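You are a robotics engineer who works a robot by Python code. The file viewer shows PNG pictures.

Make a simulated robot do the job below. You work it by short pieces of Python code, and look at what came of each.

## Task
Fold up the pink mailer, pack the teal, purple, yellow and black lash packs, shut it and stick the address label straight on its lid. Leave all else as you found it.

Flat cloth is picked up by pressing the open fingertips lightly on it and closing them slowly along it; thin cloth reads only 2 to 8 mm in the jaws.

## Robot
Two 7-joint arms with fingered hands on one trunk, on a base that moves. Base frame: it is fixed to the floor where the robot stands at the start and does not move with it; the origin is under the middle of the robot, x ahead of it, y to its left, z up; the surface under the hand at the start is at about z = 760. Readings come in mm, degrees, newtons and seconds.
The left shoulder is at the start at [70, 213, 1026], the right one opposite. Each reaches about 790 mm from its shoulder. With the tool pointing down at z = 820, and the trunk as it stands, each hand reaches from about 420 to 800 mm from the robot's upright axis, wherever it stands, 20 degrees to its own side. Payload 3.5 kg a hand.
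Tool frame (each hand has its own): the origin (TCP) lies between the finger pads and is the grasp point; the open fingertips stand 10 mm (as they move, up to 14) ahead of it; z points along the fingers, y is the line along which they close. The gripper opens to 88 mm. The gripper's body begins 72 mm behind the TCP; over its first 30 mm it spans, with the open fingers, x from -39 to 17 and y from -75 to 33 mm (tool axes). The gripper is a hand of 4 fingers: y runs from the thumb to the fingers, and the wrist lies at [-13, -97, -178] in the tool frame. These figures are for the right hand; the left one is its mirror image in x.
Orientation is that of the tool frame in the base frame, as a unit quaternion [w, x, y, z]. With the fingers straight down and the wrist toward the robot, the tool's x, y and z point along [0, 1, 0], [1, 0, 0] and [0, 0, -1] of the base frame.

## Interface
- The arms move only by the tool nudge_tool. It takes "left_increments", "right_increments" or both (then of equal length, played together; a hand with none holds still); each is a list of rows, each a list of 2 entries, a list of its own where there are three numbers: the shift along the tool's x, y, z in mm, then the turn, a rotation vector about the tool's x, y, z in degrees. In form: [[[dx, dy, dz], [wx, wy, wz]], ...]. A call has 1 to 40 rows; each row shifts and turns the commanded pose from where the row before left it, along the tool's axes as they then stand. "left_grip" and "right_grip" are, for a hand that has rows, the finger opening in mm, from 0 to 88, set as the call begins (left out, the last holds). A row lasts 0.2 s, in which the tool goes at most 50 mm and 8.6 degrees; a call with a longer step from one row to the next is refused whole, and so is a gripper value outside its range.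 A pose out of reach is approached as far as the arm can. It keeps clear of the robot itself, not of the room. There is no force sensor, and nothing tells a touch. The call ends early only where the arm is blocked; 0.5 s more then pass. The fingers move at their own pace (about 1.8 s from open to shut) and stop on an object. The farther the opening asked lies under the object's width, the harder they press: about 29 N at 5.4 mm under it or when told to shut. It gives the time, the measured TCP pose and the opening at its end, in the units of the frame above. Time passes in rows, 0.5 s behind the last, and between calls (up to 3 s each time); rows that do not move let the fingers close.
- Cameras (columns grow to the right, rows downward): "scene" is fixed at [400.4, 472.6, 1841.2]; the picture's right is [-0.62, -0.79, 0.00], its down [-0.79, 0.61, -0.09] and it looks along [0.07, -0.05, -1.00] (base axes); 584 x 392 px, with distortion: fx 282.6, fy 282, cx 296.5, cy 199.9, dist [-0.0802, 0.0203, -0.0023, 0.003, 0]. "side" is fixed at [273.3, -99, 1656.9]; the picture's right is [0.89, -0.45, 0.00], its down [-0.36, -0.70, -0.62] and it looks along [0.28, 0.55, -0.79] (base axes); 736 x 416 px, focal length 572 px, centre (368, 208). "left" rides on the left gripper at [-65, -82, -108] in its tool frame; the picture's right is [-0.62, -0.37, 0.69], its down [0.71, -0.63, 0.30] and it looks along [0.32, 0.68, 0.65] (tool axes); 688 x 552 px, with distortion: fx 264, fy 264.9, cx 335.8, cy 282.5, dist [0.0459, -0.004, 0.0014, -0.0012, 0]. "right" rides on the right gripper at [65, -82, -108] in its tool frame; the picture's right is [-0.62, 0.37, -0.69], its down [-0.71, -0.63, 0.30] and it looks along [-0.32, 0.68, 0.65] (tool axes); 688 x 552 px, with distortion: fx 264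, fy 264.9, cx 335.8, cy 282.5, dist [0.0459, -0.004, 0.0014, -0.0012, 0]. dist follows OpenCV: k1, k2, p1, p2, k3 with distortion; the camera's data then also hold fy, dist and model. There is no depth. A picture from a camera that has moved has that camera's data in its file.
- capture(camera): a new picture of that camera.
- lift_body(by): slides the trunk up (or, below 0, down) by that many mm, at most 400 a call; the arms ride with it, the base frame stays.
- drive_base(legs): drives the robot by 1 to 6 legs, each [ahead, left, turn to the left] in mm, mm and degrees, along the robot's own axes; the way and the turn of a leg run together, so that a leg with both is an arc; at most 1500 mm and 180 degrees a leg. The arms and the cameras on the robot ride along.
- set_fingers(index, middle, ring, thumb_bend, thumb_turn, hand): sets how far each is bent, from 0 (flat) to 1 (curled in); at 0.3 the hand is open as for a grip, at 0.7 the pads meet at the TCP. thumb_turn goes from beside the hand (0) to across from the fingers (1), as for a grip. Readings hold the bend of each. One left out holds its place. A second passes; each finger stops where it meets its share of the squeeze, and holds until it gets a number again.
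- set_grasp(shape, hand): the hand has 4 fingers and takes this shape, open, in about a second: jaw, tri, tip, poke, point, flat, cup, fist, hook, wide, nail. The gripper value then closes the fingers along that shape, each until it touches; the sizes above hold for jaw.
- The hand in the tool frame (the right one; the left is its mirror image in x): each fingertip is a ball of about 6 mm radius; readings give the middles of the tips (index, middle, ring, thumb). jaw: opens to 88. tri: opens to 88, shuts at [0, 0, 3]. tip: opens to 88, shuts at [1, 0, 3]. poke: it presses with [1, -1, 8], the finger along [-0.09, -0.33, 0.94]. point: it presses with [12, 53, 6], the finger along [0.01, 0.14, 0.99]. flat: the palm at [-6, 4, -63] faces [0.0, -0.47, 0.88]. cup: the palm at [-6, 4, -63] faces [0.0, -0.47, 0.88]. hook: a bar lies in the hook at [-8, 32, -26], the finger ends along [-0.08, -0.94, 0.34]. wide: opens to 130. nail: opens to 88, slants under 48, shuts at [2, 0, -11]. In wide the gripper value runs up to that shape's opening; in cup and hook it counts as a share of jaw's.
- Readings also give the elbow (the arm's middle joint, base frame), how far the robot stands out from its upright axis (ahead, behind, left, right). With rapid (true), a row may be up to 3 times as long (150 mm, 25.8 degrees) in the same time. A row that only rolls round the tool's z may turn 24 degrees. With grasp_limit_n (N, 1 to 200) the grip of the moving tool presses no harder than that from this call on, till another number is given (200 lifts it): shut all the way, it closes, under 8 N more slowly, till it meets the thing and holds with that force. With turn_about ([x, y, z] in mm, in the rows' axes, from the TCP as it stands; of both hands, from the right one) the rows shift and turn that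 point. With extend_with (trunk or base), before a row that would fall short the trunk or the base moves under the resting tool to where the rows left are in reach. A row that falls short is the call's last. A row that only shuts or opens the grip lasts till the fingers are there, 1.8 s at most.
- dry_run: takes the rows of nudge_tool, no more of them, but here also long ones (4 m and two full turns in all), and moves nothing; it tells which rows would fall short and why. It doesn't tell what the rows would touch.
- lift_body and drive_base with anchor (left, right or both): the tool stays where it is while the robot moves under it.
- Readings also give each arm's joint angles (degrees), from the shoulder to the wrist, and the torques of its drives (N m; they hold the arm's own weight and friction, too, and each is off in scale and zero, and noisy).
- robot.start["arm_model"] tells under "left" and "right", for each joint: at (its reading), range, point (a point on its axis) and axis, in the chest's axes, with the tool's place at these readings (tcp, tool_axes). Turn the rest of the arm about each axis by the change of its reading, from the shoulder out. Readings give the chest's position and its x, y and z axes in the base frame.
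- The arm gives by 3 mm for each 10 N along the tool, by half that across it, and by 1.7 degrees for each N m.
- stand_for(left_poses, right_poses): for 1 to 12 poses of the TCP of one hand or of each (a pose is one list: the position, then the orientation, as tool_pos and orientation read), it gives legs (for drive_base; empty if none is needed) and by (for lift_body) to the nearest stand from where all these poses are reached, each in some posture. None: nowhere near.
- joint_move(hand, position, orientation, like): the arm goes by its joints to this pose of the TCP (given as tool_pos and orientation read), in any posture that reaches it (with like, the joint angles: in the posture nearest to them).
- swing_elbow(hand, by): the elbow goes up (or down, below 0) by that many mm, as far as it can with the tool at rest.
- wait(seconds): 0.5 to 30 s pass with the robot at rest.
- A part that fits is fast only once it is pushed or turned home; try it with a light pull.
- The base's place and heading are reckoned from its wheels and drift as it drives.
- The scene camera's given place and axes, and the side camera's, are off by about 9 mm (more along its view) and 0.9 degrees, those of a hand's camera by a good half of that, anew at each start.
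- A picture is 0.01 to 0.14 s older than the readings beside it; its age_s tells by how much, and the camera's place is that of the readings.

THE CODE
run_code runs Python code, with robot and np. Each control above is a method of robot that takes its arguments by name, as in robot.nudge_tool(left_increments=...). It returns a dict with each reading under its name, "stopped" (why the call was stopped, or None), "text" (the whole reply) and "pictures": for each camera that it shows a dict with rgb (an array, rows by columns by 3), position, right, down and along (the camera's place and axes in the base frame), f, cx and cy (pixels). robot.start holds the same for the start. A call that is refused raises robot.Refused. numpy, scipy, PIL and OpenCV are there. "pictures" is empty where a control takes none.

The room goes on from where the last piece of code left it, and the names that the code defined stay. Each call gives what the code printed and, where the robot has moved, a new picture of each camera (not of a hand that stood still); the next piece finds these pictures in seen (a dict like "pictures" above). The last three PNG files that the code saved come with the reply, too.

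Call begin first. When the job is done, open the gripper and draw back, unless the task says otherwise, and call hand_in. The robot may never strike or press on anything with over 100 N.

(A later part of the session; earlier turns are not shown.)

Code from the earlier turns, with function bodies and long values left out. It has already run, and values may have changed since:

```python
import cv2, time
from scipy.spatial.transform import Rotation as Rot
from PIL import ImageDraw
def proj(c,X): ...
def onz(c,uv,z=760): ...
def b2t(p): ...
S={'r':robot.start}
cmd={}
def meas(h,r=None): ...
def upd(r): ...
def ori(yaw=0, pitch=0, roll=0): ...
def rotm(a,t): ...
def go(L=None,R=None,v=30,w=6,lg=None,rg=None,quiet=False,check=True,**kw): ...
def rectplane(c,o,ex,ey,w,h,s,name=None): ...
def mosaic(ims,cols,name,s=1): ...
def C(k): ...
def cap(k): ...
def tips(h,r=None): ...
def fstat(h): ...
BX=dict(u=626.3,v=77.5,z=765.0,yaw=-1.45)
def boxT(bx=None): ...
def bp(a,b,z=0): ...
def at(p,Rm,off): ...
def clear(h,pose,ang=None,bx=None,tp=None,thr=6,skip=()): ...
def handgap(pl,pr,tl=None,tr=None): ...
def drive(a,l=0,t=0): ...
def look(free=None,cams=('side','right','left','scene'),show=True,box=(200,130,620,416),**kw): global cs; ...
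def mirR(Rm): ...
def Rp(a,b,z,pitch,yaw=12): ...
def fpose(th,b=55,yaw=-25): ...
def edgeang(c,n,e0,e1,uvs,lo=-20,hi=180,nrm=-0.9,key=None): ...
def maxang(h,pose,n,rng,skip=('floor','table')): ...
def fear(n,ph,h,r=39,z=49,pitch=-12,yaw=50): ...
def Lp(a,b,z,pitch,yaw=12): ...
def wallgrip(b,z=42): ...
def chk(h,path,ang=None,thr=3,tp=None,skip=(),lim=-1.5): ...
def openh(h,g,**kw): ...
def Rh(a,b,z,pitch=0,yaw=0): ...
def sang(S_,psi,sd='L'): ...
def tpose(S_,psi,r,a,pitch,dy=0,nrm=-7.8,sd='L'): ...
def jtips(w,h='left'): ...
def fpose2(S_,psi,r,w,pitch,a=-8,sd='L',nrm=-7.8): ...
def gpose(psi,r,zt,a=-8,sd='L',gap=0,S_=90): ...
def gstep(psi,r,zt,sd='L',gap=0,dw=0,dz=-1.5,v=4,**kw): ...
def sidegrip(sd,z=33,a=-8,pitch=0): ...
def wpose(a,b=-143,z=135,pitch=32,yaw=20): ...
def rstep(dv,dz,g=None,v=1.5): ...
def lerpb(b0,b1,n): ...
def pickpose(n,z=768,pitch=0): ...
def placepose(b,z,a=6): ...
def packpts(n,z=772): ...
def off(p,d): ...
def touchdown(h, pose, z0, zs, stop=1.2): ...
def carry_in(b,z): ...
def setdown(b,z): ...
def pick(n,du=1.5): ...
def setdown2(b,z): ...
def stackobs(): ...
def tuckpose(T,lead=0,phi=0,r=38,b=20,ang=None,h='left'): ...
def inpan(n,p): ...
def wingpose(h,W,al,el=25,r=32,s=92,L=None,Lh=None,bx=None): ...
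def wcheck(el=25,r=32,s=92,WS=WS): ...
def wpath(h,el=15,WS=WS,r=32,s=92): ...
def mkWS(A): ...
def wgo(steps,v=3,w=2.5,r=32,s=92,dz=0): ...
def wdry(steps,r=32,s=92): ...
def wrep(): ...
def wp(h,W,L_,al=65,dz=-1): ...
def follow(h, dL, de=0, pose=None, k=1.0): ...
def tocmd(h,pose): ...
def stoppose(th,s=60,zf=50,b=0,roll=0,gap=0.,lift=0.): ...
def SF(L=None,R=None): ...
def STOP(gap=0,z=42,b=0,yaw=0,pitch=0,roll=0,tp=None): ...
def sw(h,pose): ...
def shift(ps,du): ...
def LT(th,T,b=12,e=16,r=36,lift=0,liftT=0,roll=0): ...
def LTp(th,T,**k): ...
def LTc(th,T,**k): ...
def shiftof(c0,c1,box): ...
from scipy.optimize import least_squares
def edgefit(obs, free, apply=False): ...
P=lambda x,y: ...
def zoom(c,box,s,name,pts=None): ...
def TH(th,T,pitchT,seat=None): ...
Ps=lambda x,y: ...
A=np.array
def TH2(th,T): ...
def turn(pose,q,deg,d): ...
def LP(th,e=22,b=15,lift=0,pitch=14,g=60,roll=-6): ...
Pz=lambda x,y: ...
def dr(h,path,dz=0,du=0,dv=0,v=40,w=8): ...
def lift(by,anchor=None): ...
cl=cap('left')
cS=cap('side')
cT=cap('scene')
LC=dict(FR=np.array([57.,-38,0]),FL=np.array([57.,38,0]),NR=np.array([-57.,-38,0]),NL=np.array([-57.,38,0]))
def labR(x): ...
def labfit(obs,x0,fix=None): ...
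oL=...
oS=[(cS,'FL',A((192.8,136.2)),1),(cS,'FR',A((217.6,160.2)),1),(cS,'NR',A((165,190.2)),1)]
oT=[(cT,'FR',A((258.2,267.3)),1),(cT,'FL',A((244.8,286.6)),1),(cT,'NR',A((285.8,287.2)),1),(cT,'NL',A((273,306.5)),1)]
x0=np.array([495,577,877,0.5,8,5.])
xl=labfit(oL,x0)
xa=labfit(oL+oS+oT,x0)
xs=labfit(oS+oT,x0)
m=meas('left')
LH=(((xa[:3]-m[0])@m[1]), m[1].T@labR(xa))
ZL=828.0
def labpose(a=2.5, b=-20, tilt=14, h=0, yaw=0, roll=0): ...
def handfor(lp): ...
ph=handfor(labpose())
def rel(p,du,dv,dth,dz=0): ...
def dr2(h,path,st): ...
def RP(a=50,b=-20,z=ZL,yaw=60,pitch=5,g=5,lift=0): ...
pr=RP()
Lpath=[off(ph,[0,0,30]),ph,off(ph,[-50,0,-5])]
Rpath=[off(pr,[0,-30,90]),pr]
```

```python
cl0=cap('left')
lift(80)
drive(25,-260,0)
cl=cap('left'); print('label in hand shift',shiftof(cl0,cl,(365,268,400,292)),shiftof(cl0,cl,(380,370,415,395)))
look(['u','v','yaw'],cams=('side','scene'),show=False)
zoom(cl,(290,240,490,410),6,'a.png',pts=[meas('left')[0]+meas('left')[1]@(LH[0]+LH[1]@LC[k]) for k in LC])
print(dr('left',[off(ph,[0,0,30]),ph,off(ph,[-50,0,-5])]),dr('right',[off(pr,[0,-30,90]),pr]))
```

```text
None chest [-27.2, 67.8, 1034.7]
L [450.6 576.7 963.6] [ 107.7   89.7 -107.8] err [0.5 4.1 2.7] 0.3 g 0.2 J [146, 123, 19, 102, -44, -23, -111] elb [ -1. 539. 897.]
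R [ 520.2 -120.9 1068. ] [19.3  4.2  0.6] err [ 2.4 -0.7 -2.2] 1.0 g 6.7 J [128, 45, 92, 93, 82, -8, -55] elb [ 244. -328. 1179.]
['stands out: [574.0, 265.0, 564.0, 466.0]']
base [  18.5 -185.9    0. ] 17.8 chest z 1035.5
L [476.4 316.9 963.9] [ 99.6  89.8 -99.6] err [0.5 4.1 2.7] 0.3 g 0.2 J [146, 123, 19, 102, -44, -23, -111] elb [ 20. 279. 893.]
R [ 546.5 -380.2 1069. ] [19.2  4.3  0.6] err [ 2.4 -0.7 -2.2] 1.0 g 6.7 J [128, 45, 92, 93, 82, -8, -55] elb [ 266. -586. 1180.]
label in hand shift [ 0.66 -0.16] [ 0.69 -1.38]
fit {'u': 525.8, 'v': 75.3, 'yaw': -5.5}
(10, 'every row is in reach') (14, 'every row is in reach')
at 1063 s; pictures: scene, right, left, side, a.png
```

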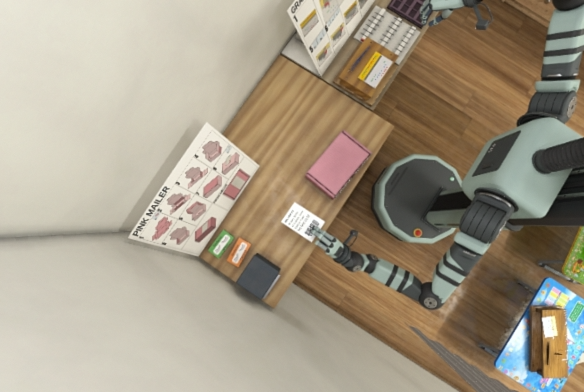

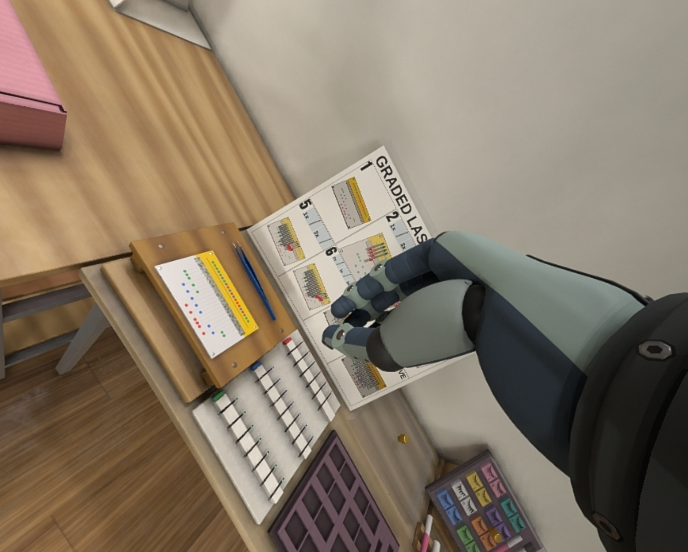

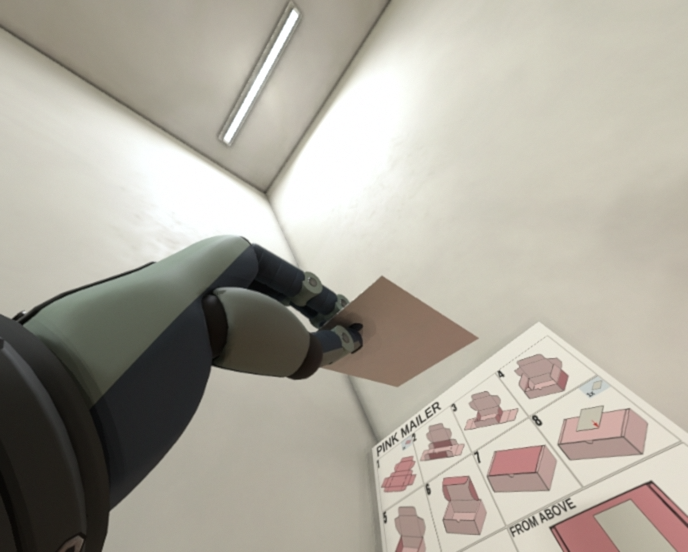

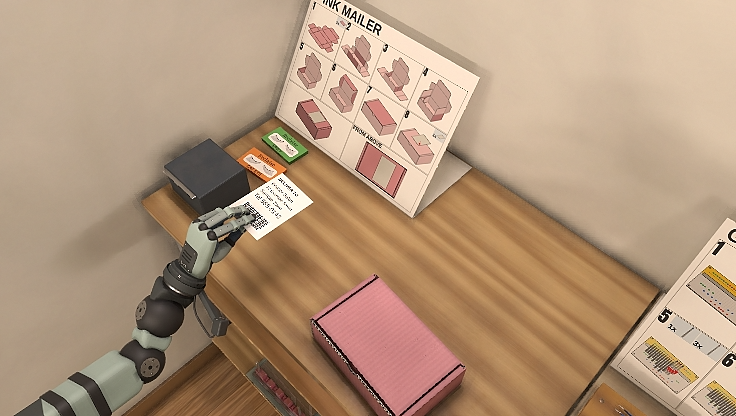

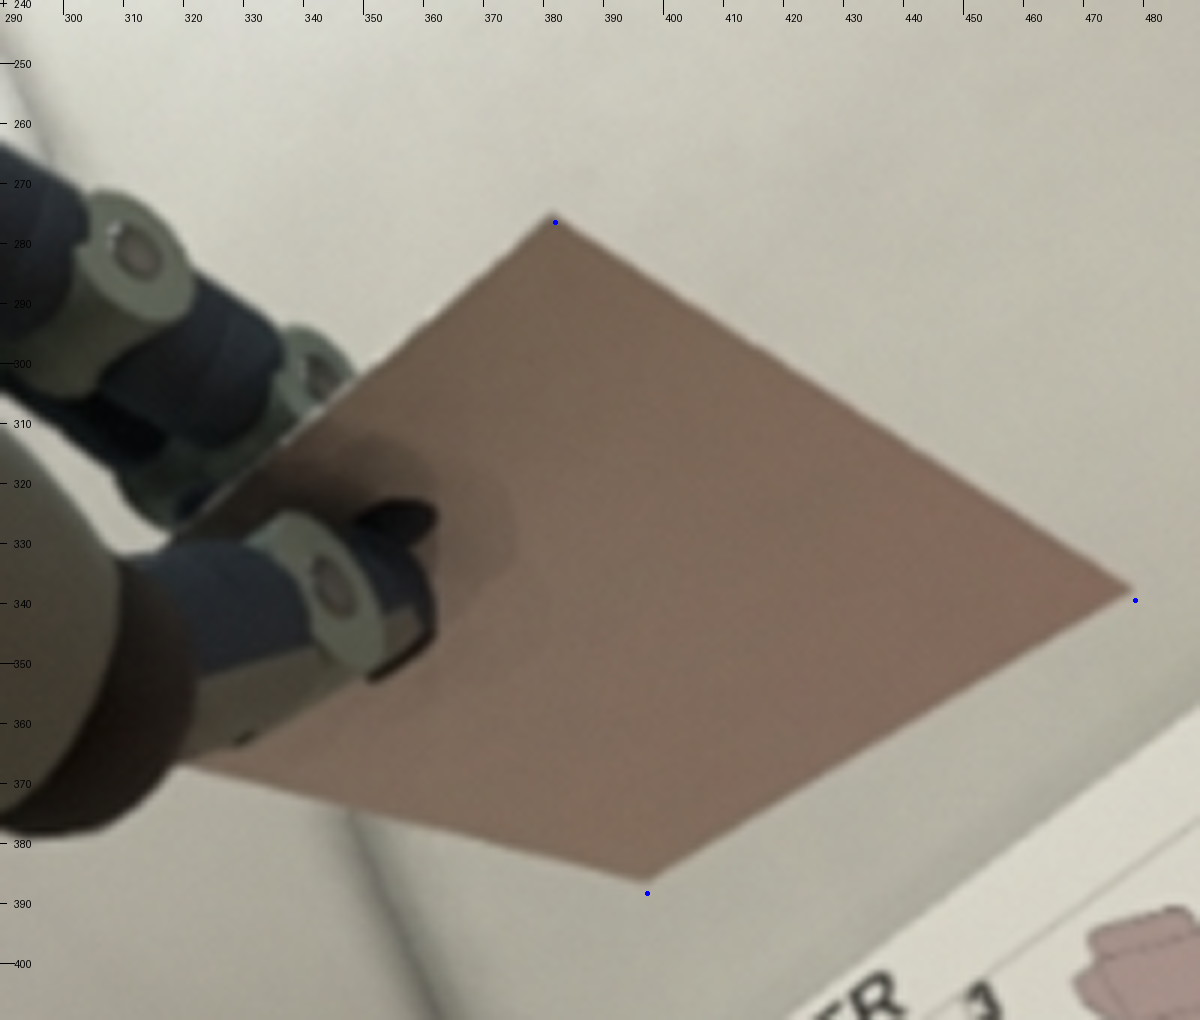

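```python
cS0=cap('side'); cT0=cap('scene')
EL=meas('left')[0]-cmd['left'][0]
pR0=off(pr,[5,-25,55])
chk('right',[off(pr,[0,-120,130]),pR0],thr=30,lim=15); 
go(R=[off(pr,[0,-120,130]),pR0],v=30,w=6)
cR0=cap('right')
ph=handfor(labpose(h=25))
pth=[off(ph,np.array([0,90,35])-EL),off(ph,-EL)]
chk('left',pth,thr=30,lim=10); print(handgap(ph,meas('right')))
go(L=pth,v=15,w=3)
upd(robot.wait(seconds=.5))
cl=cap('left'); cS=cap('side'); cT=cap('scene'); cR=cap('right')
def lidrect(c,z=None,s=4,ar=(-85,85),br=(-125,125),marks=True,name=None):
    Rb,t=boxT(); o=bp(ar[1],br[1],0); o[2]=ZL if z is None else z
    im=rectplane(c,o,-Rb[:,1],-Rb[:,0],br[1]-br[0],ar[1]-ar[0],s); d=ImageDraw.Draw(im,'RGBA')
    f=lambda a,b:((br[1]-b)*s,(ar[1]-a)*s)
    if marks:
        for a0,a1,b0,b1,col in ((-61.5,68,-98.5,98.5,(0,0,255,140)),(2.5-57,2.5+57,-58,18,(0,160,0,200))):
            d.line([f(a0,b0),f(a0,b1),f(a1,b1),f(a1,b0),f(a0,b0)],fill=col)
    if name: im.save(name)
    return im
mosaic([lidrect(cS0,s=3.5),lidrect(cR0,s=3.5),lidrect(cS,s=3.5),lidrect(cR,s=3.5)],2,'a.png')
```

```text
chk right {}
R [577.9  19.8 893.7] [53.2  5.4  0.2] err [6.7 1.3 2.1] 1.0 g 6.7 J [109, -14, 74, 54, 42, -12, -62] elb [ 355. -304. 1119.]
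chk left {'thumb/L': 29}
(78, 'indextip', 'thumb')
L [486.5  57.4 881.1] [ 38.1  78.2 -43.6] err [1.2 3.2 4. ] 0.2 g 0.2 J [164, 141, -24, 127, -44, -9, -152] elb [ 45. 201. 804.]
at 1072 s; pictures: scene, right, left, side, a.png
```

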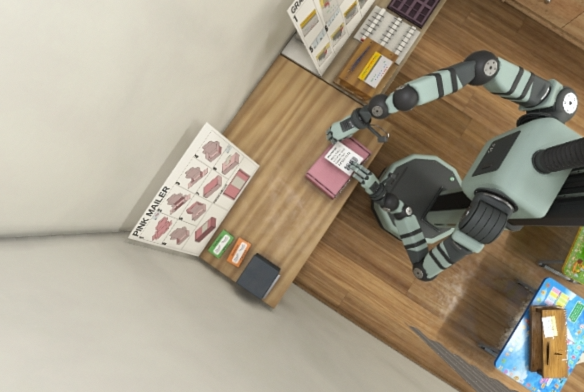

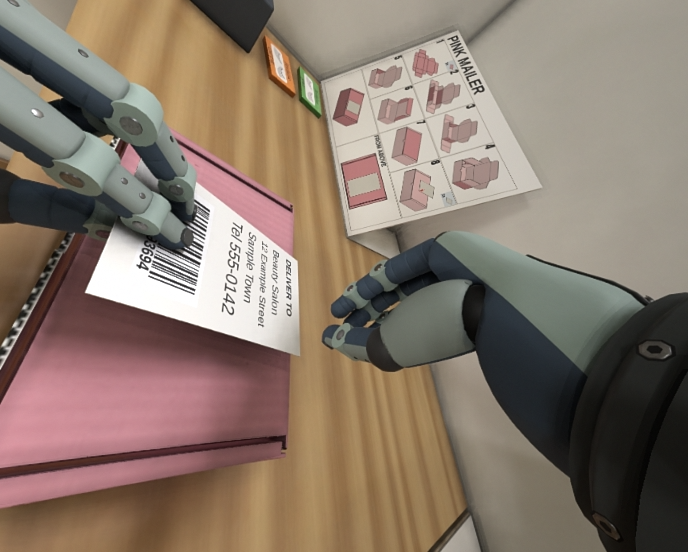

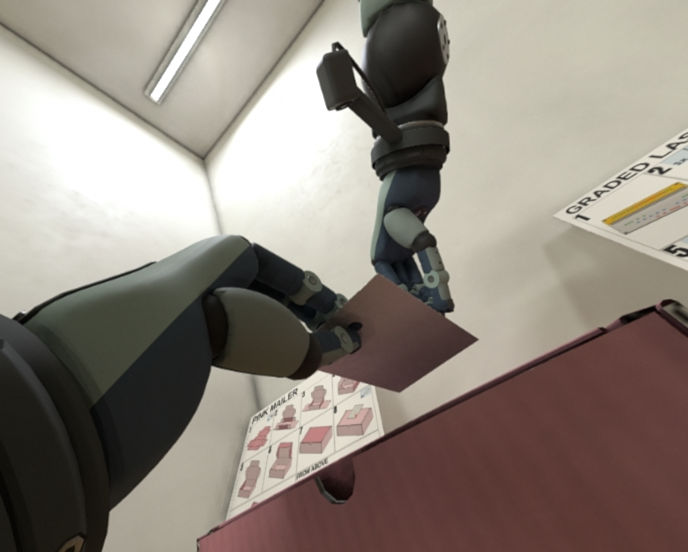

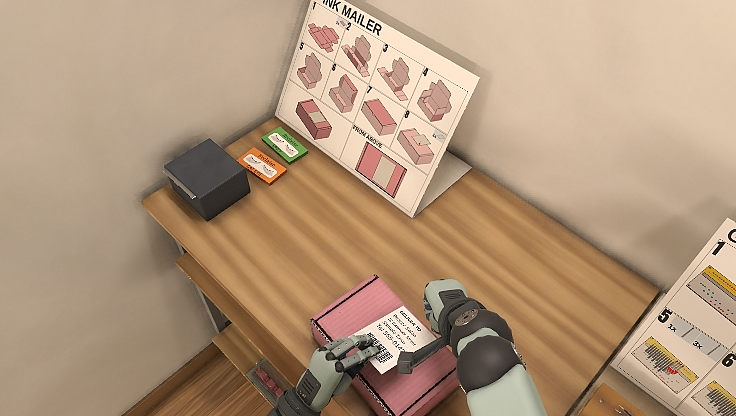

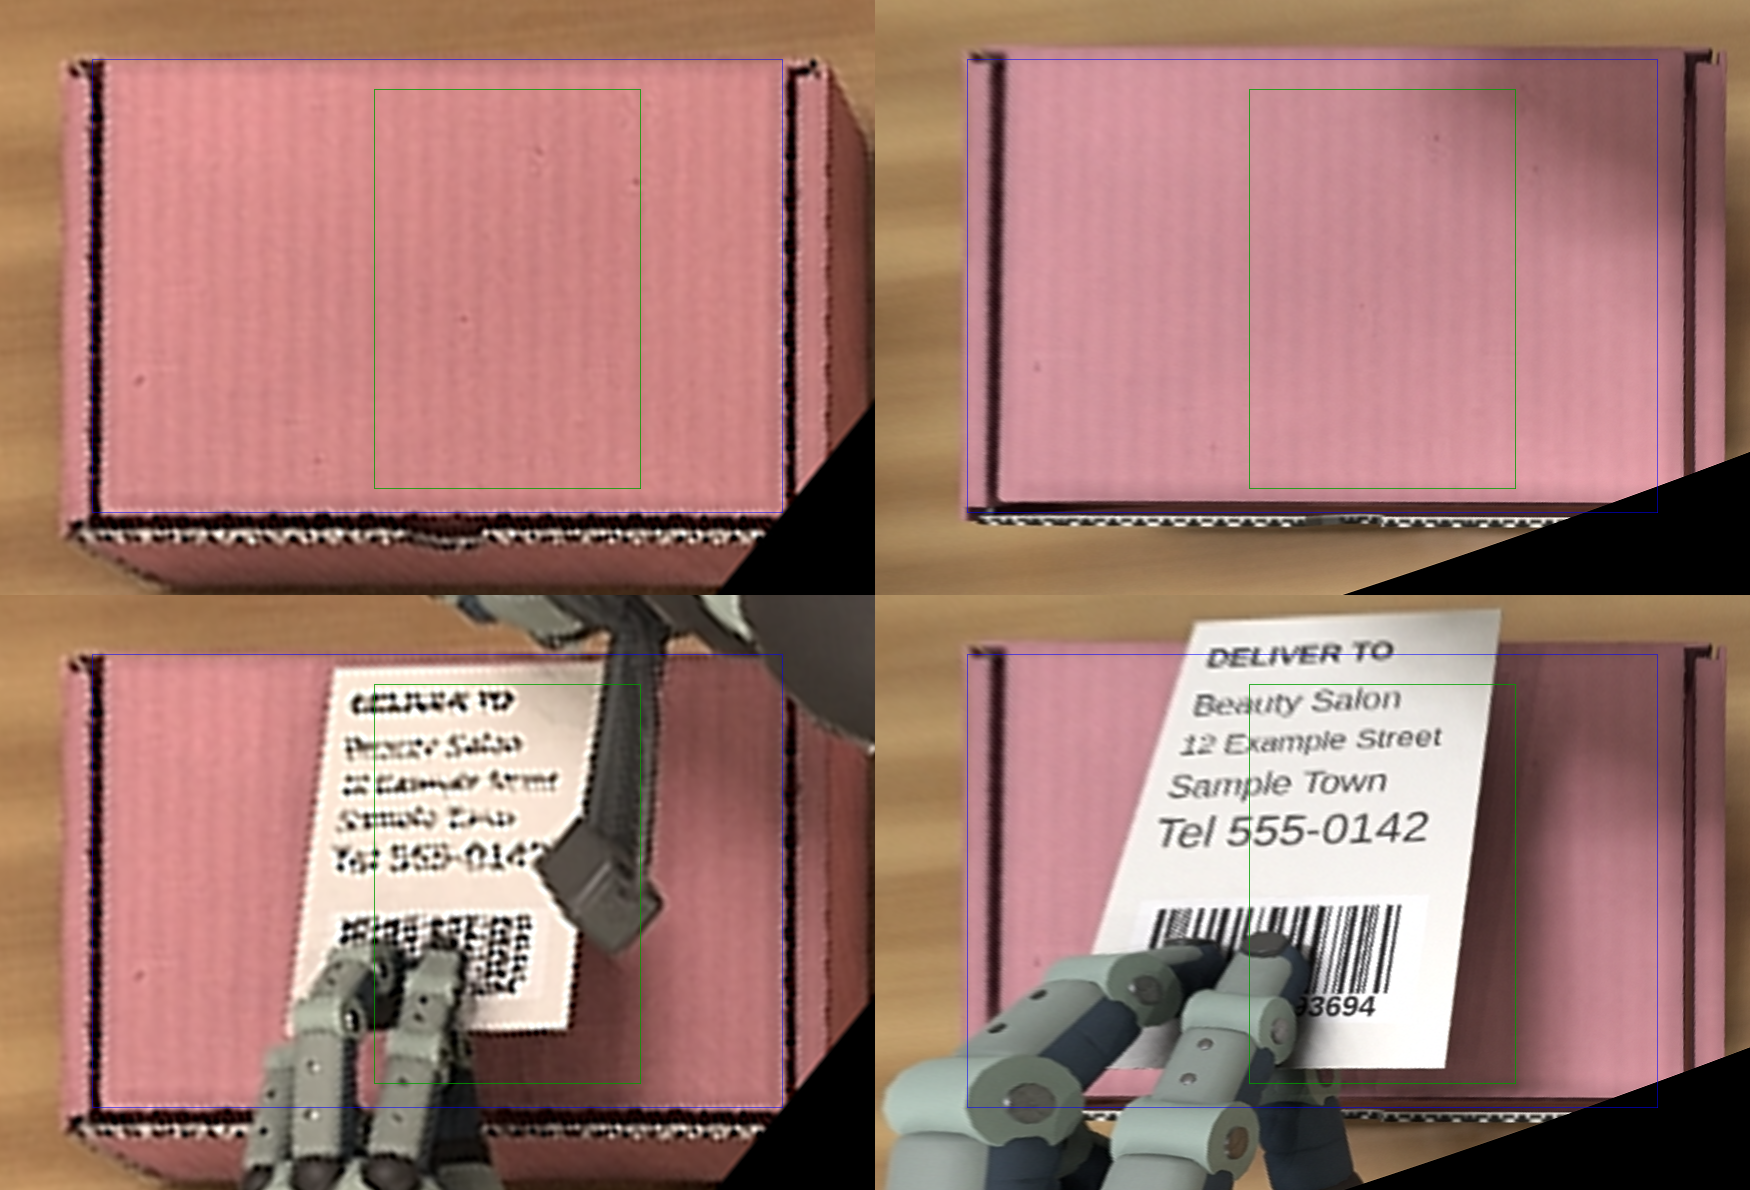

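```python
BXfix=dict(BX); p=bp(0,-1.9); BXfix.update(u=p[0],v=p[1])
p=bp(3.5,-9); BX.update(u=p[0],v=p[1],yaw=BX['yaw']-0.15)
def subcorner(c,uv,win=4):
    g=cv2.cvtColor(c['rgb'],cv2.COLOR_RGB2GRAY).astype(np.float32)
    return cv2.cornerSubPix(g,np.float32([[uv]]),(win,win),(-1,-1),(3,40,.01))[0,0].astype(float)
zoom(cR,(60,150,320,380),5,'a.png'); zoom(cl,(290,240,490,410),6,'b.png'); zoom(cS,(320,285,450,395),9,'c.png')
```

```text
at 1072 s; pictures: a.png, b.png, c.png
```

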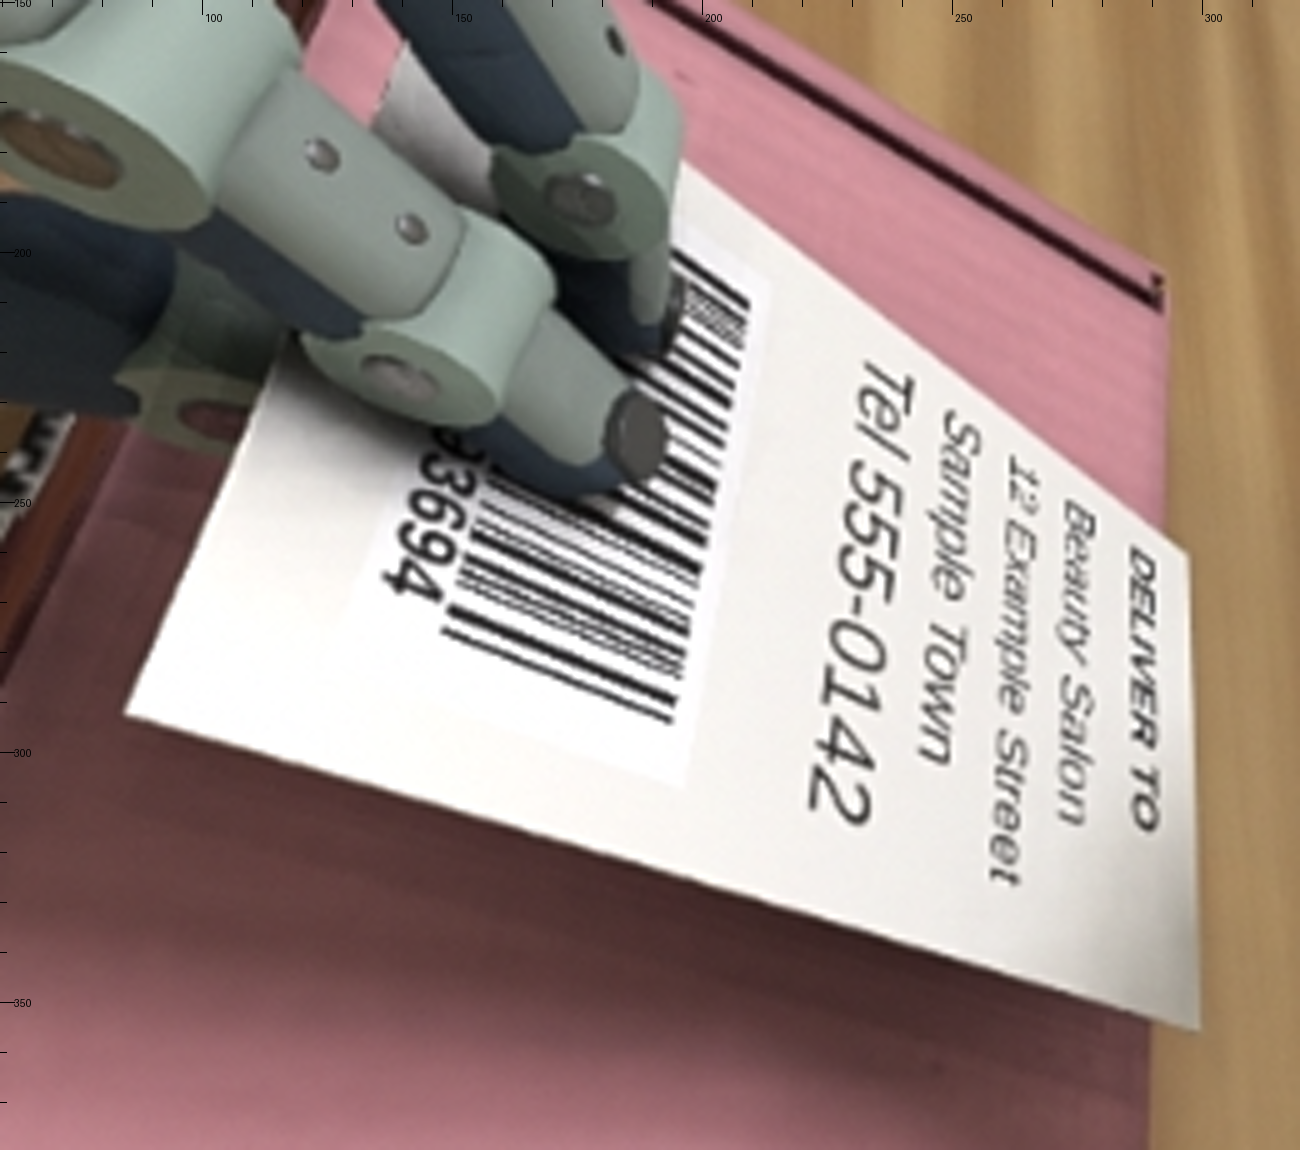

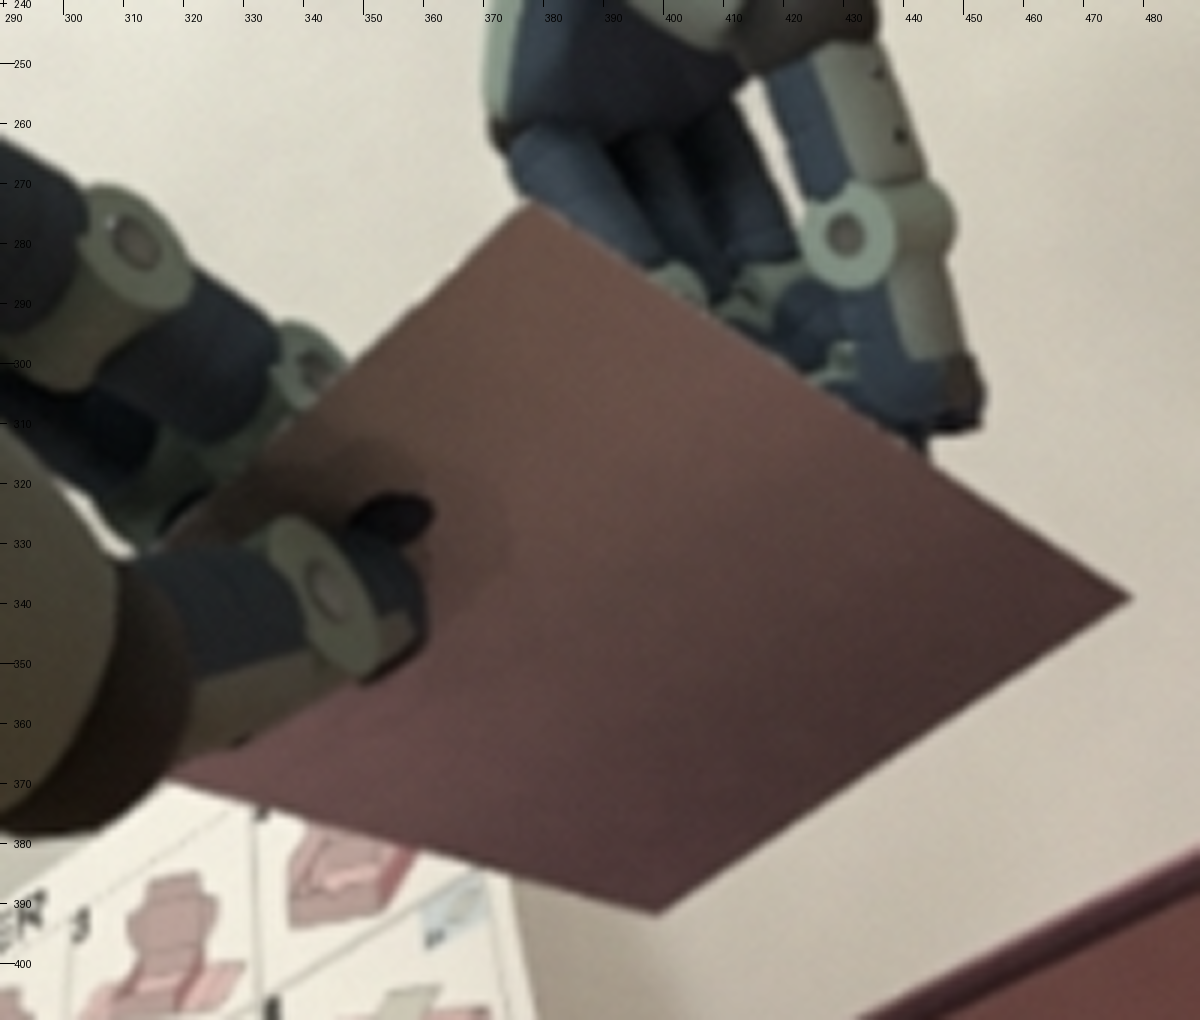

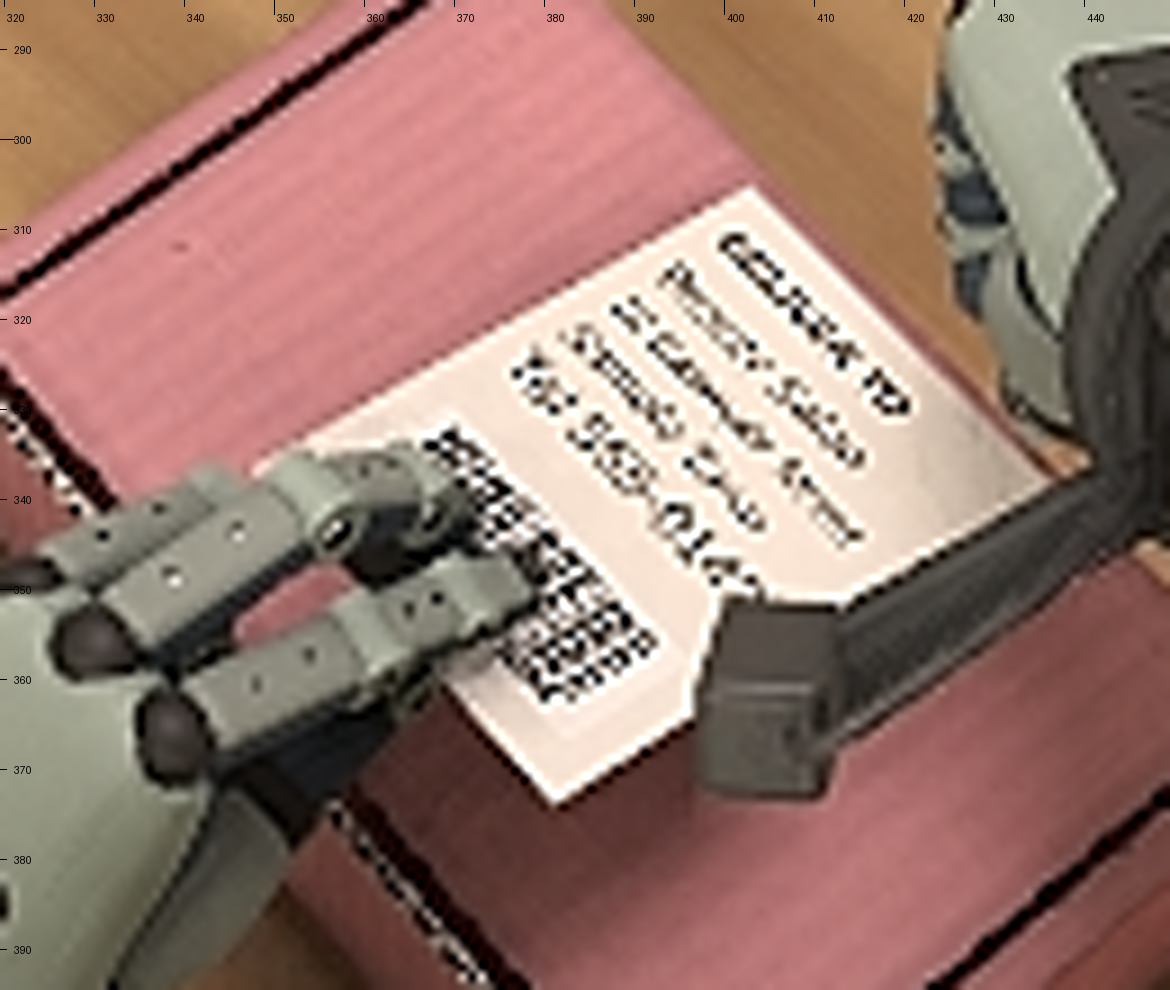

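```python
Z5=lambda x,y:np.array([60+(x+.5)/5-.5,150+(y+.5)/5-.5]); Z6=lambda x,y:np.array([290+(x+.5)/6-.5,240+(y+.5)/6-.5]); Z9=lambda x,y:np.array([320+(x+.5)/9-.5,285+(y+.5)/9-.5])
oR=[(cR,'NR',Z5(124,713),1),(cR,'FR',Z5(1200,1032),1),(cR,'FL',Z5(1188,553),1),(cR,('NL','FL'),Z5(686,161),1),(cR,('NL','NR'),Z5(385,95),1)]
oL=[(cl,'NR',Z6(529,198),1),(cl,'FR',Z6(1133,597),1),(cl,'FL',Z6(657,914),1),(cl,('NL','FL'),Z6(170,780),1),(cl,('NL','NR'),Z6(180,530),1)]
oS=[(cS,'FL',Z9(752,184),1),(cS,'NR',Z9(556,806),1),(cS,('NL','FL'),Z9(310,430),1),(cS,('FL','FR'),Z9(1045,480),1),(cS,('NR','FR'),Z9(690,718),1),(cS,('NL','NR'),Z9(450,690),1)]
lp=labpose(h=25); x0=np.r_[lp[0],BX['yaw'],14,0]
def labrep(x,bx):
    Rb,t=boxT(bx); C={k:((x[:3]+labR(x)@LC[k]-t)@Rb+[0,0,763-ZL]).round(1) for k in LC}
    print('   yaw rel',round(x[3]-bx['yaw'],1),'tilt',round(x[4],1),'roll',round(x[5],1),C)
xr=labfit(oR,x0); labrep(xr,BX)
xl=labfit(oL,x0); labrep(xl,BX)
xb=labfit(oR+oL,x0); labrep(xb,BX)
xs=labfit(oS,x0,fix={2:xb[2],4:xb[4],5:xb[5]}); labrep(xs,BXfix)
```

```text
[527.2  51.9 869.8  -6.4  15.8  -2.9] [ 0.1  0.  -0.1 -0.1  0.2  0.3  0.  -0.2]
   yaw rel -0.7 tilt 15.8 roll -2.9 {'FR': array([ 55.1, -52.7,  28.1]), 'FL': array([54.9, 23.2, 24.4]), 'NR': array([-54.6, -51.4,  59.1]), 'NL': array([-54.7,  24.5,  55.4])}
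[528.2  54.  868.1  -6.2  15.3  -2.8] [ 0.1  0.2 -0.  -0.2  0.1  0.2  0.   0.2]
   yaw rel -0.6 tilt 15.3 roll -2.8 {'FR': array([ 56. , -50.4,  26.8]), 'FL': array([55.8, 25.5, 23.2]), 'NR': array([-53.9, -49.4,  56.9]), 'NL': array([-54.2,  26.6,  53.3])}
[527.6  53.3 867.9  -6.4  15.   -2.6] [ 0.2 -0.9 -0.9 -1.8  0.  -0.5 -0.9  0.   1.  -0.1  1.  -0.8  0.6 -0.6
  0.4  0. ]
   yaw rel -0.7 tilt 15.0 roll -2.6 {'FR': array([ 55.5, -51.3,  26.8]), 'FL': array([55.5, 24.6, 23.5]), 'NR': array([-54.6, -50. ,  56.3]), 'NL': array([-54.6,  25.9,  53. ])}
[524.7  59.2 867.9  -6.4  15.   -2.6] [ 0.1 -0.3 -0.4  0.1 -0.5  0.3  0.1 -0.  -0.   0.   0. ]
   yaw rel -0.8 tilt 15.0 roll -2.6 {'FR': array([ 55.3, -53. ,  26.8]), 'FL': array([55.5, 22.9, 23.5]), 'NR': array([-54.8, -51.4,  56.3]), 'NL': array([-54.5,  24.5,  53. ])}
at 1072 s; pictures: none, as the robot has not moved
```

```python
def correct(x,target):
    D=target[1]@labR(x).T; m=meas('left'); newm=(target[0]+D@(m[0]-x[:3]),D@m[1])
    return tocmd('left',newm),newm
xc=(xr*0.6+xl*0.4)
pc,nm=correct(xc,labpose(h=7)); print(nm[0].round(1),clear('left',nm,thr=20),handgap(nm,meas('right')))
print(dr('left',[pc,off(pc,[0,0,-9]),off(pc,[-45,0,-12])],v=5))
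go(L=[pc],v=3,w=1); upd(robot.wait(seconds=.5))
cl=cap('left'); cS=cap('side'); cR=cap('right')
def refine(c,x,keys,edges=(),sign=1,win=5):
    # edge points of the label found along normals, from the predicted pose
    g=cv2.GaussianBlur(c['rgb'].astype(np.float32),(0,0),0.7); out=[]
    for (k0,k1),ts in edges:
        for t in ts:
            P0=x[:3]+labR(x)@(LC[k0]*(1-t)+LC[k1]*t); P1=x[:3]+labR(x)@(LC[k0]*(1-t-.01)+LC[k1]*(t+.01))
            u0=proj(c,P0); d=proj(c,P1)-u0; d/=np.linalg.norm(d); n=np.array([-d[1],d[0]]); s=np.arange(-win,win+.01,.25)
            pts=(u0+s[:,None]*n).astype(np.float32); pr_=cv2.remap(g,pts[None,:,0],pts[None,:,1],cv2.INTER_CUBIC)[0]
            gr=np.linalg.norm(pr_[2:]-pr_[:-2],axis=1); i=gr.argmax(); out.append((c,(k0,k1),u0+s[i+1]*n,1))
    return out
EDG=[(('NR','FR'),(.1,.35,.6,.85)),(('FR','FL'),(.15,.5,.85)),(('NL','FL'),(.5,.7,.9)),(('NL','NR'),(.75,.85,.95))]
lp=labpose(h=7); x0=np.r_[lp[0],BX['yaw'],14,0]
oR=refine(cR,x0,None,EDG,win=7); xr=labfit(oR,x0); labrep(xr,BX)
im=zoom(cR,(60,150,320,420),4,'a.png',pts=[xr[:3]+labR(xr)@LC[k] for k in LC])
mosaic([lidrect(cS,s=3.5),lidrect(cR,s=3.5)],2,'b.png')
```

```text
[488.2  51.4 858.6] {'thumb/F': 12, 'thumb/L': 10, 'thumb/T': 12} (81, 'indextip', 'thumbtip')
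(17, 'every row is in reach')
L [487.5  50.1 857.7] [ 32.8  80.9 -38.5] err [-0.5  3.4  2. ] 0.4 g 0.2 J [166, 140, -29, 122, -47, -14, -152] elb [ 52. 203. 800.]
[528.1  43.8 852.1  -6.4  16.   -1.8] [ 0.8 -0.1 -0.5 -1.3 -0.4  0.1  1.2 -1.  -1.4  3.9 -0.1  0.2  0.1]
   yaw rel -0.7 tilt 16.0 roll -1.8 {'FR': array([ 56.5, -60.7,   9.5]), 'FL': array([56.7, 15.3,  7.2]), 'NR': array([-53.1, -59.4,  40.9]), 'NL': array([-52.9,  16.5,  38.6])}
at 1075 s; pictures: scene, left, side, a.png, b.png
```

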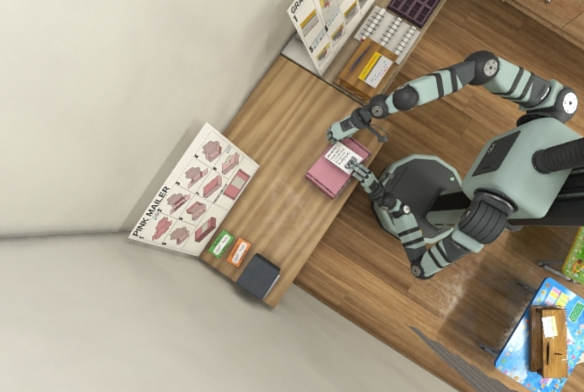

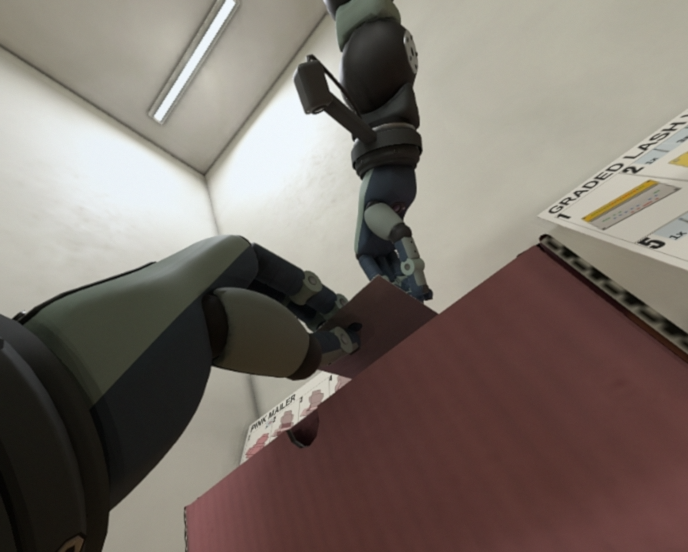

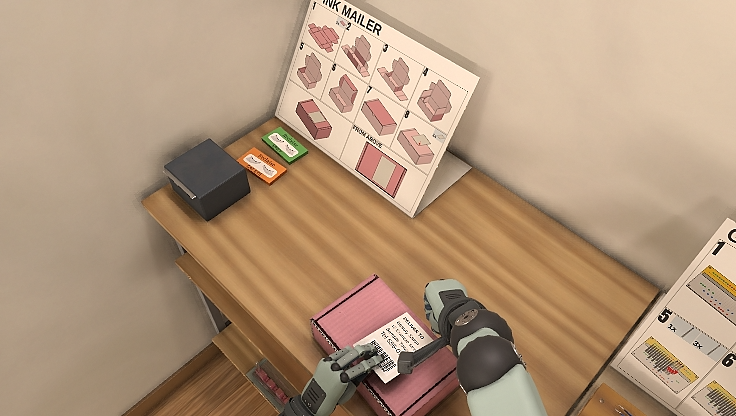

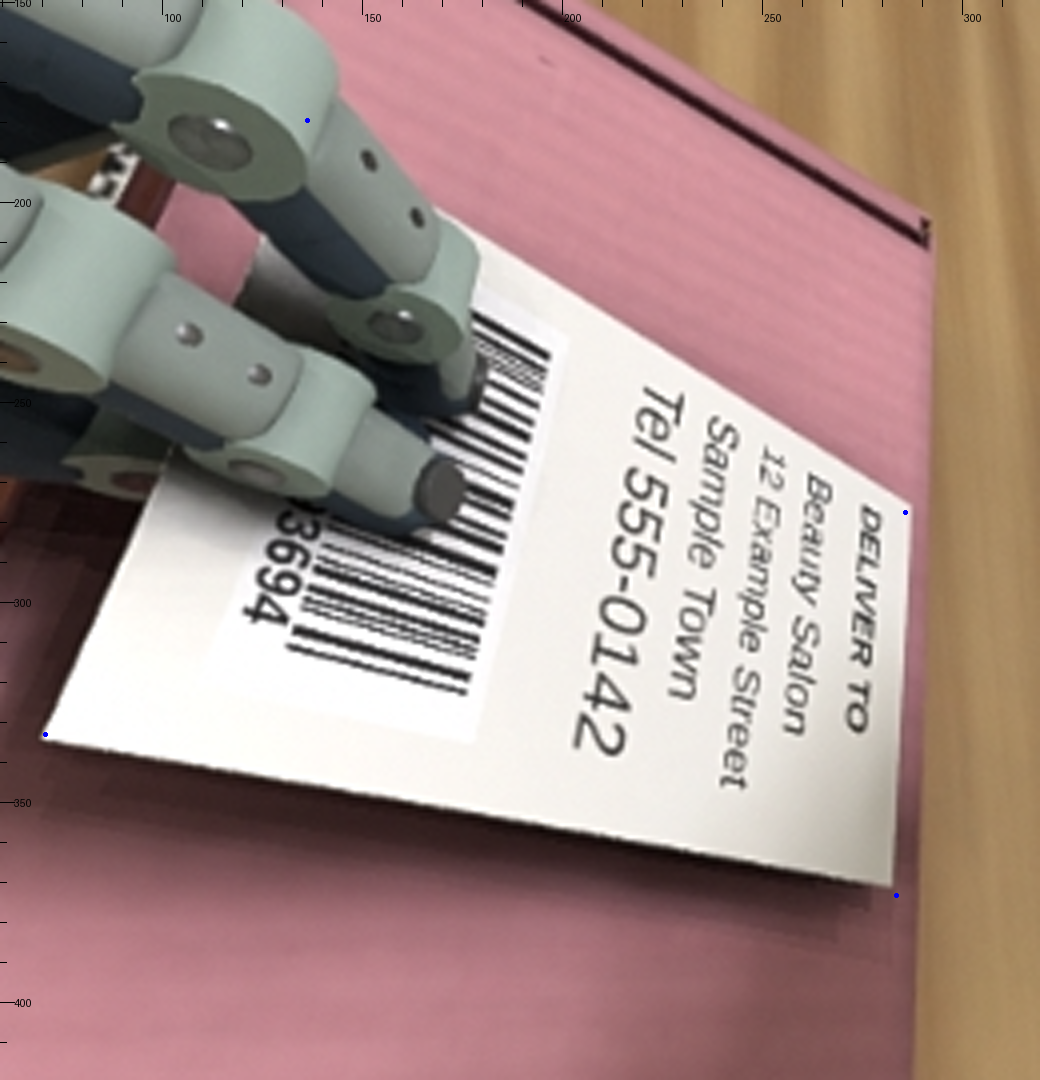

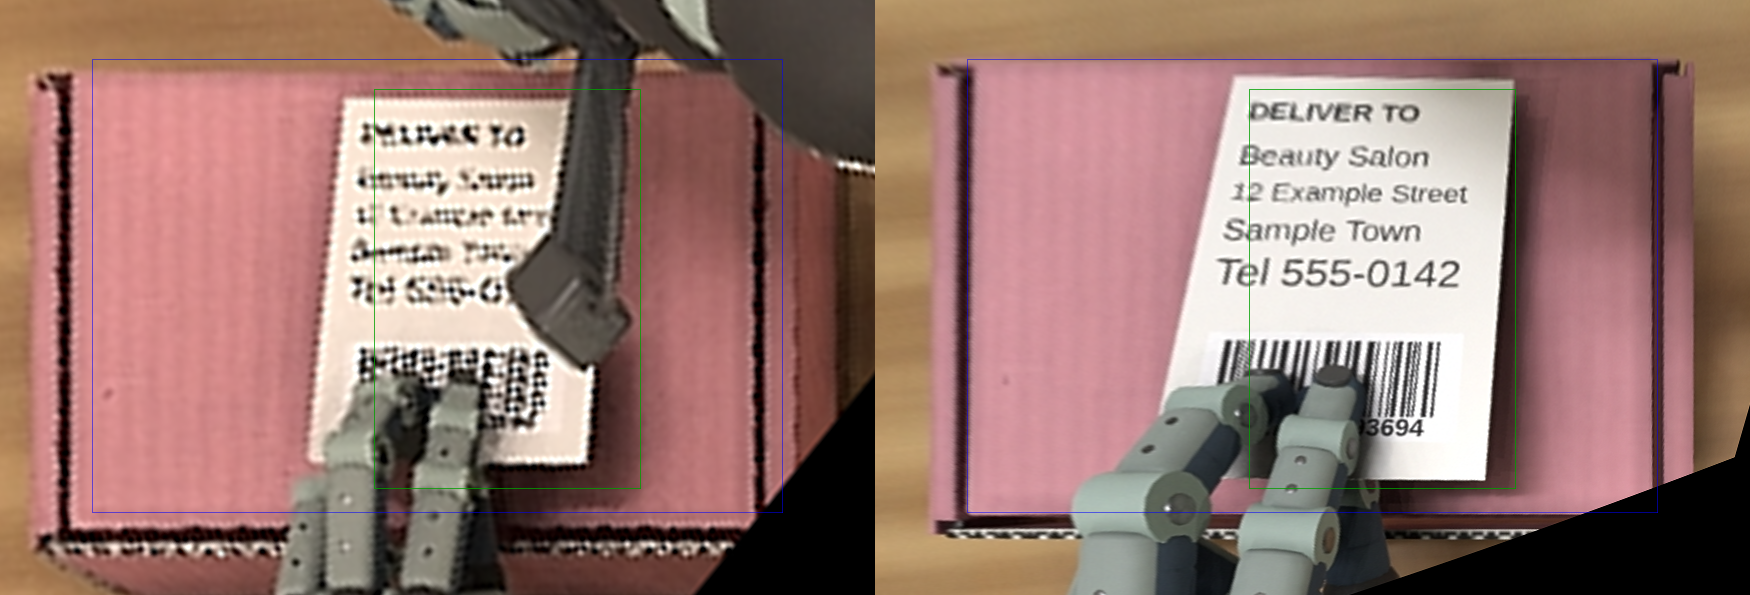

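```python
Z4=lambda x,y:np.array([60+(x+.5)/4-.5,150+(y+.5)/4-.5])
oR=[(cR,'NR',Z4(41,739),1),(cR,'FR',Z4(892,886),1),(cR,'FL',Z4(911,505),1),(cR,('NL','FL'),Z4(440,209),1),(cR,('NL','NR'),Z4(250,265),1)]
xr=labfit(oR,x0); labrep(xr,BX)
pc,nm=correct(xr,labpose(h=0)); print(nm[0].round(1),meas('left')[0].round(1),clear('left',nm,thr=20))
```

```text
[ 5.288e+02  4.520e+01  8.496e+02 -5.900e+00  1.450e+01  7.000e-01] [ 0.1 -0.  -0.1  0.1  0.1 -0.  -0.  -0.1]
   yaw rel -0.2 tilt 14.5 roll 0.7 {'FR': array([ 57.4, -58.8,   7. ]), 'FL': array([57.8, 17.2,  7.8]), 'NR': array([-53. , -58.5,  35.5]), 'NL': array([-52.5,  17.5,  36.3])}
[489.2  50.7 849.4] [487.5  50.4 857.6] {'thenar/F': 19, 'thumb/F': 2, 'indextip/L': 19, 'middletip/L': 18, 'thumb/L': 1, 'thumbtip/L': 11, 'thumb/T': 3}
at 1075 s; pictures: none, as the robot has not moved
```

```python
openh('right',40); fstat('right')
pc,nm=correct(xr,labpose(h=-0.5,tilt=15.8)); print(nm[0].round(1),clear('left',nm,thr=12))
mid=(pc[0]+[0,0,3.5],pc[1])
go(L=[mid,pc],v=1.5,w=1); upd(robot.wait(seconds=.5))
cl=cap('left'); cS=cap('side'); cR=cap('right')
def lidrect2(c,**k):
    global BX
    if c is cS or c is cT:
        keep=BX; BX=BXfix; im=lidrect(c,**k); BX=keep; return im
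    return lidrect(c,**k)
zoom(cR,(60,150,320,420),4,'a.png')
mosaic([lidrect2(cS,s=3.5),lidrect2(cR,s=3.5)],2,'b.png')
```

```text
right jaw 39.6 [0.52, 0.52, 0.52, 0.51, 1.0] [[5.0, 25.8, 2.3], [-9.0, 25.9, 3.3], [-22.9, 26.1, 0.5], [-1.0, -25.6, 2.1]]
[490.   50.6 851.9] {'thumb/F': 6, 'thumb/L': 4, 'thumb/T': 6}
L [489.7  50.5 853.5] [ 33.   79.4 -38.4] err [-0.8  3.5  3.5] 0.7 g 0.2 J [166, 141, -29, 121, -47, -13, -152] elb [ 55. 198. 798.]
at 1078 s; pictures: scene, right, left, side, a.png, b.png
```

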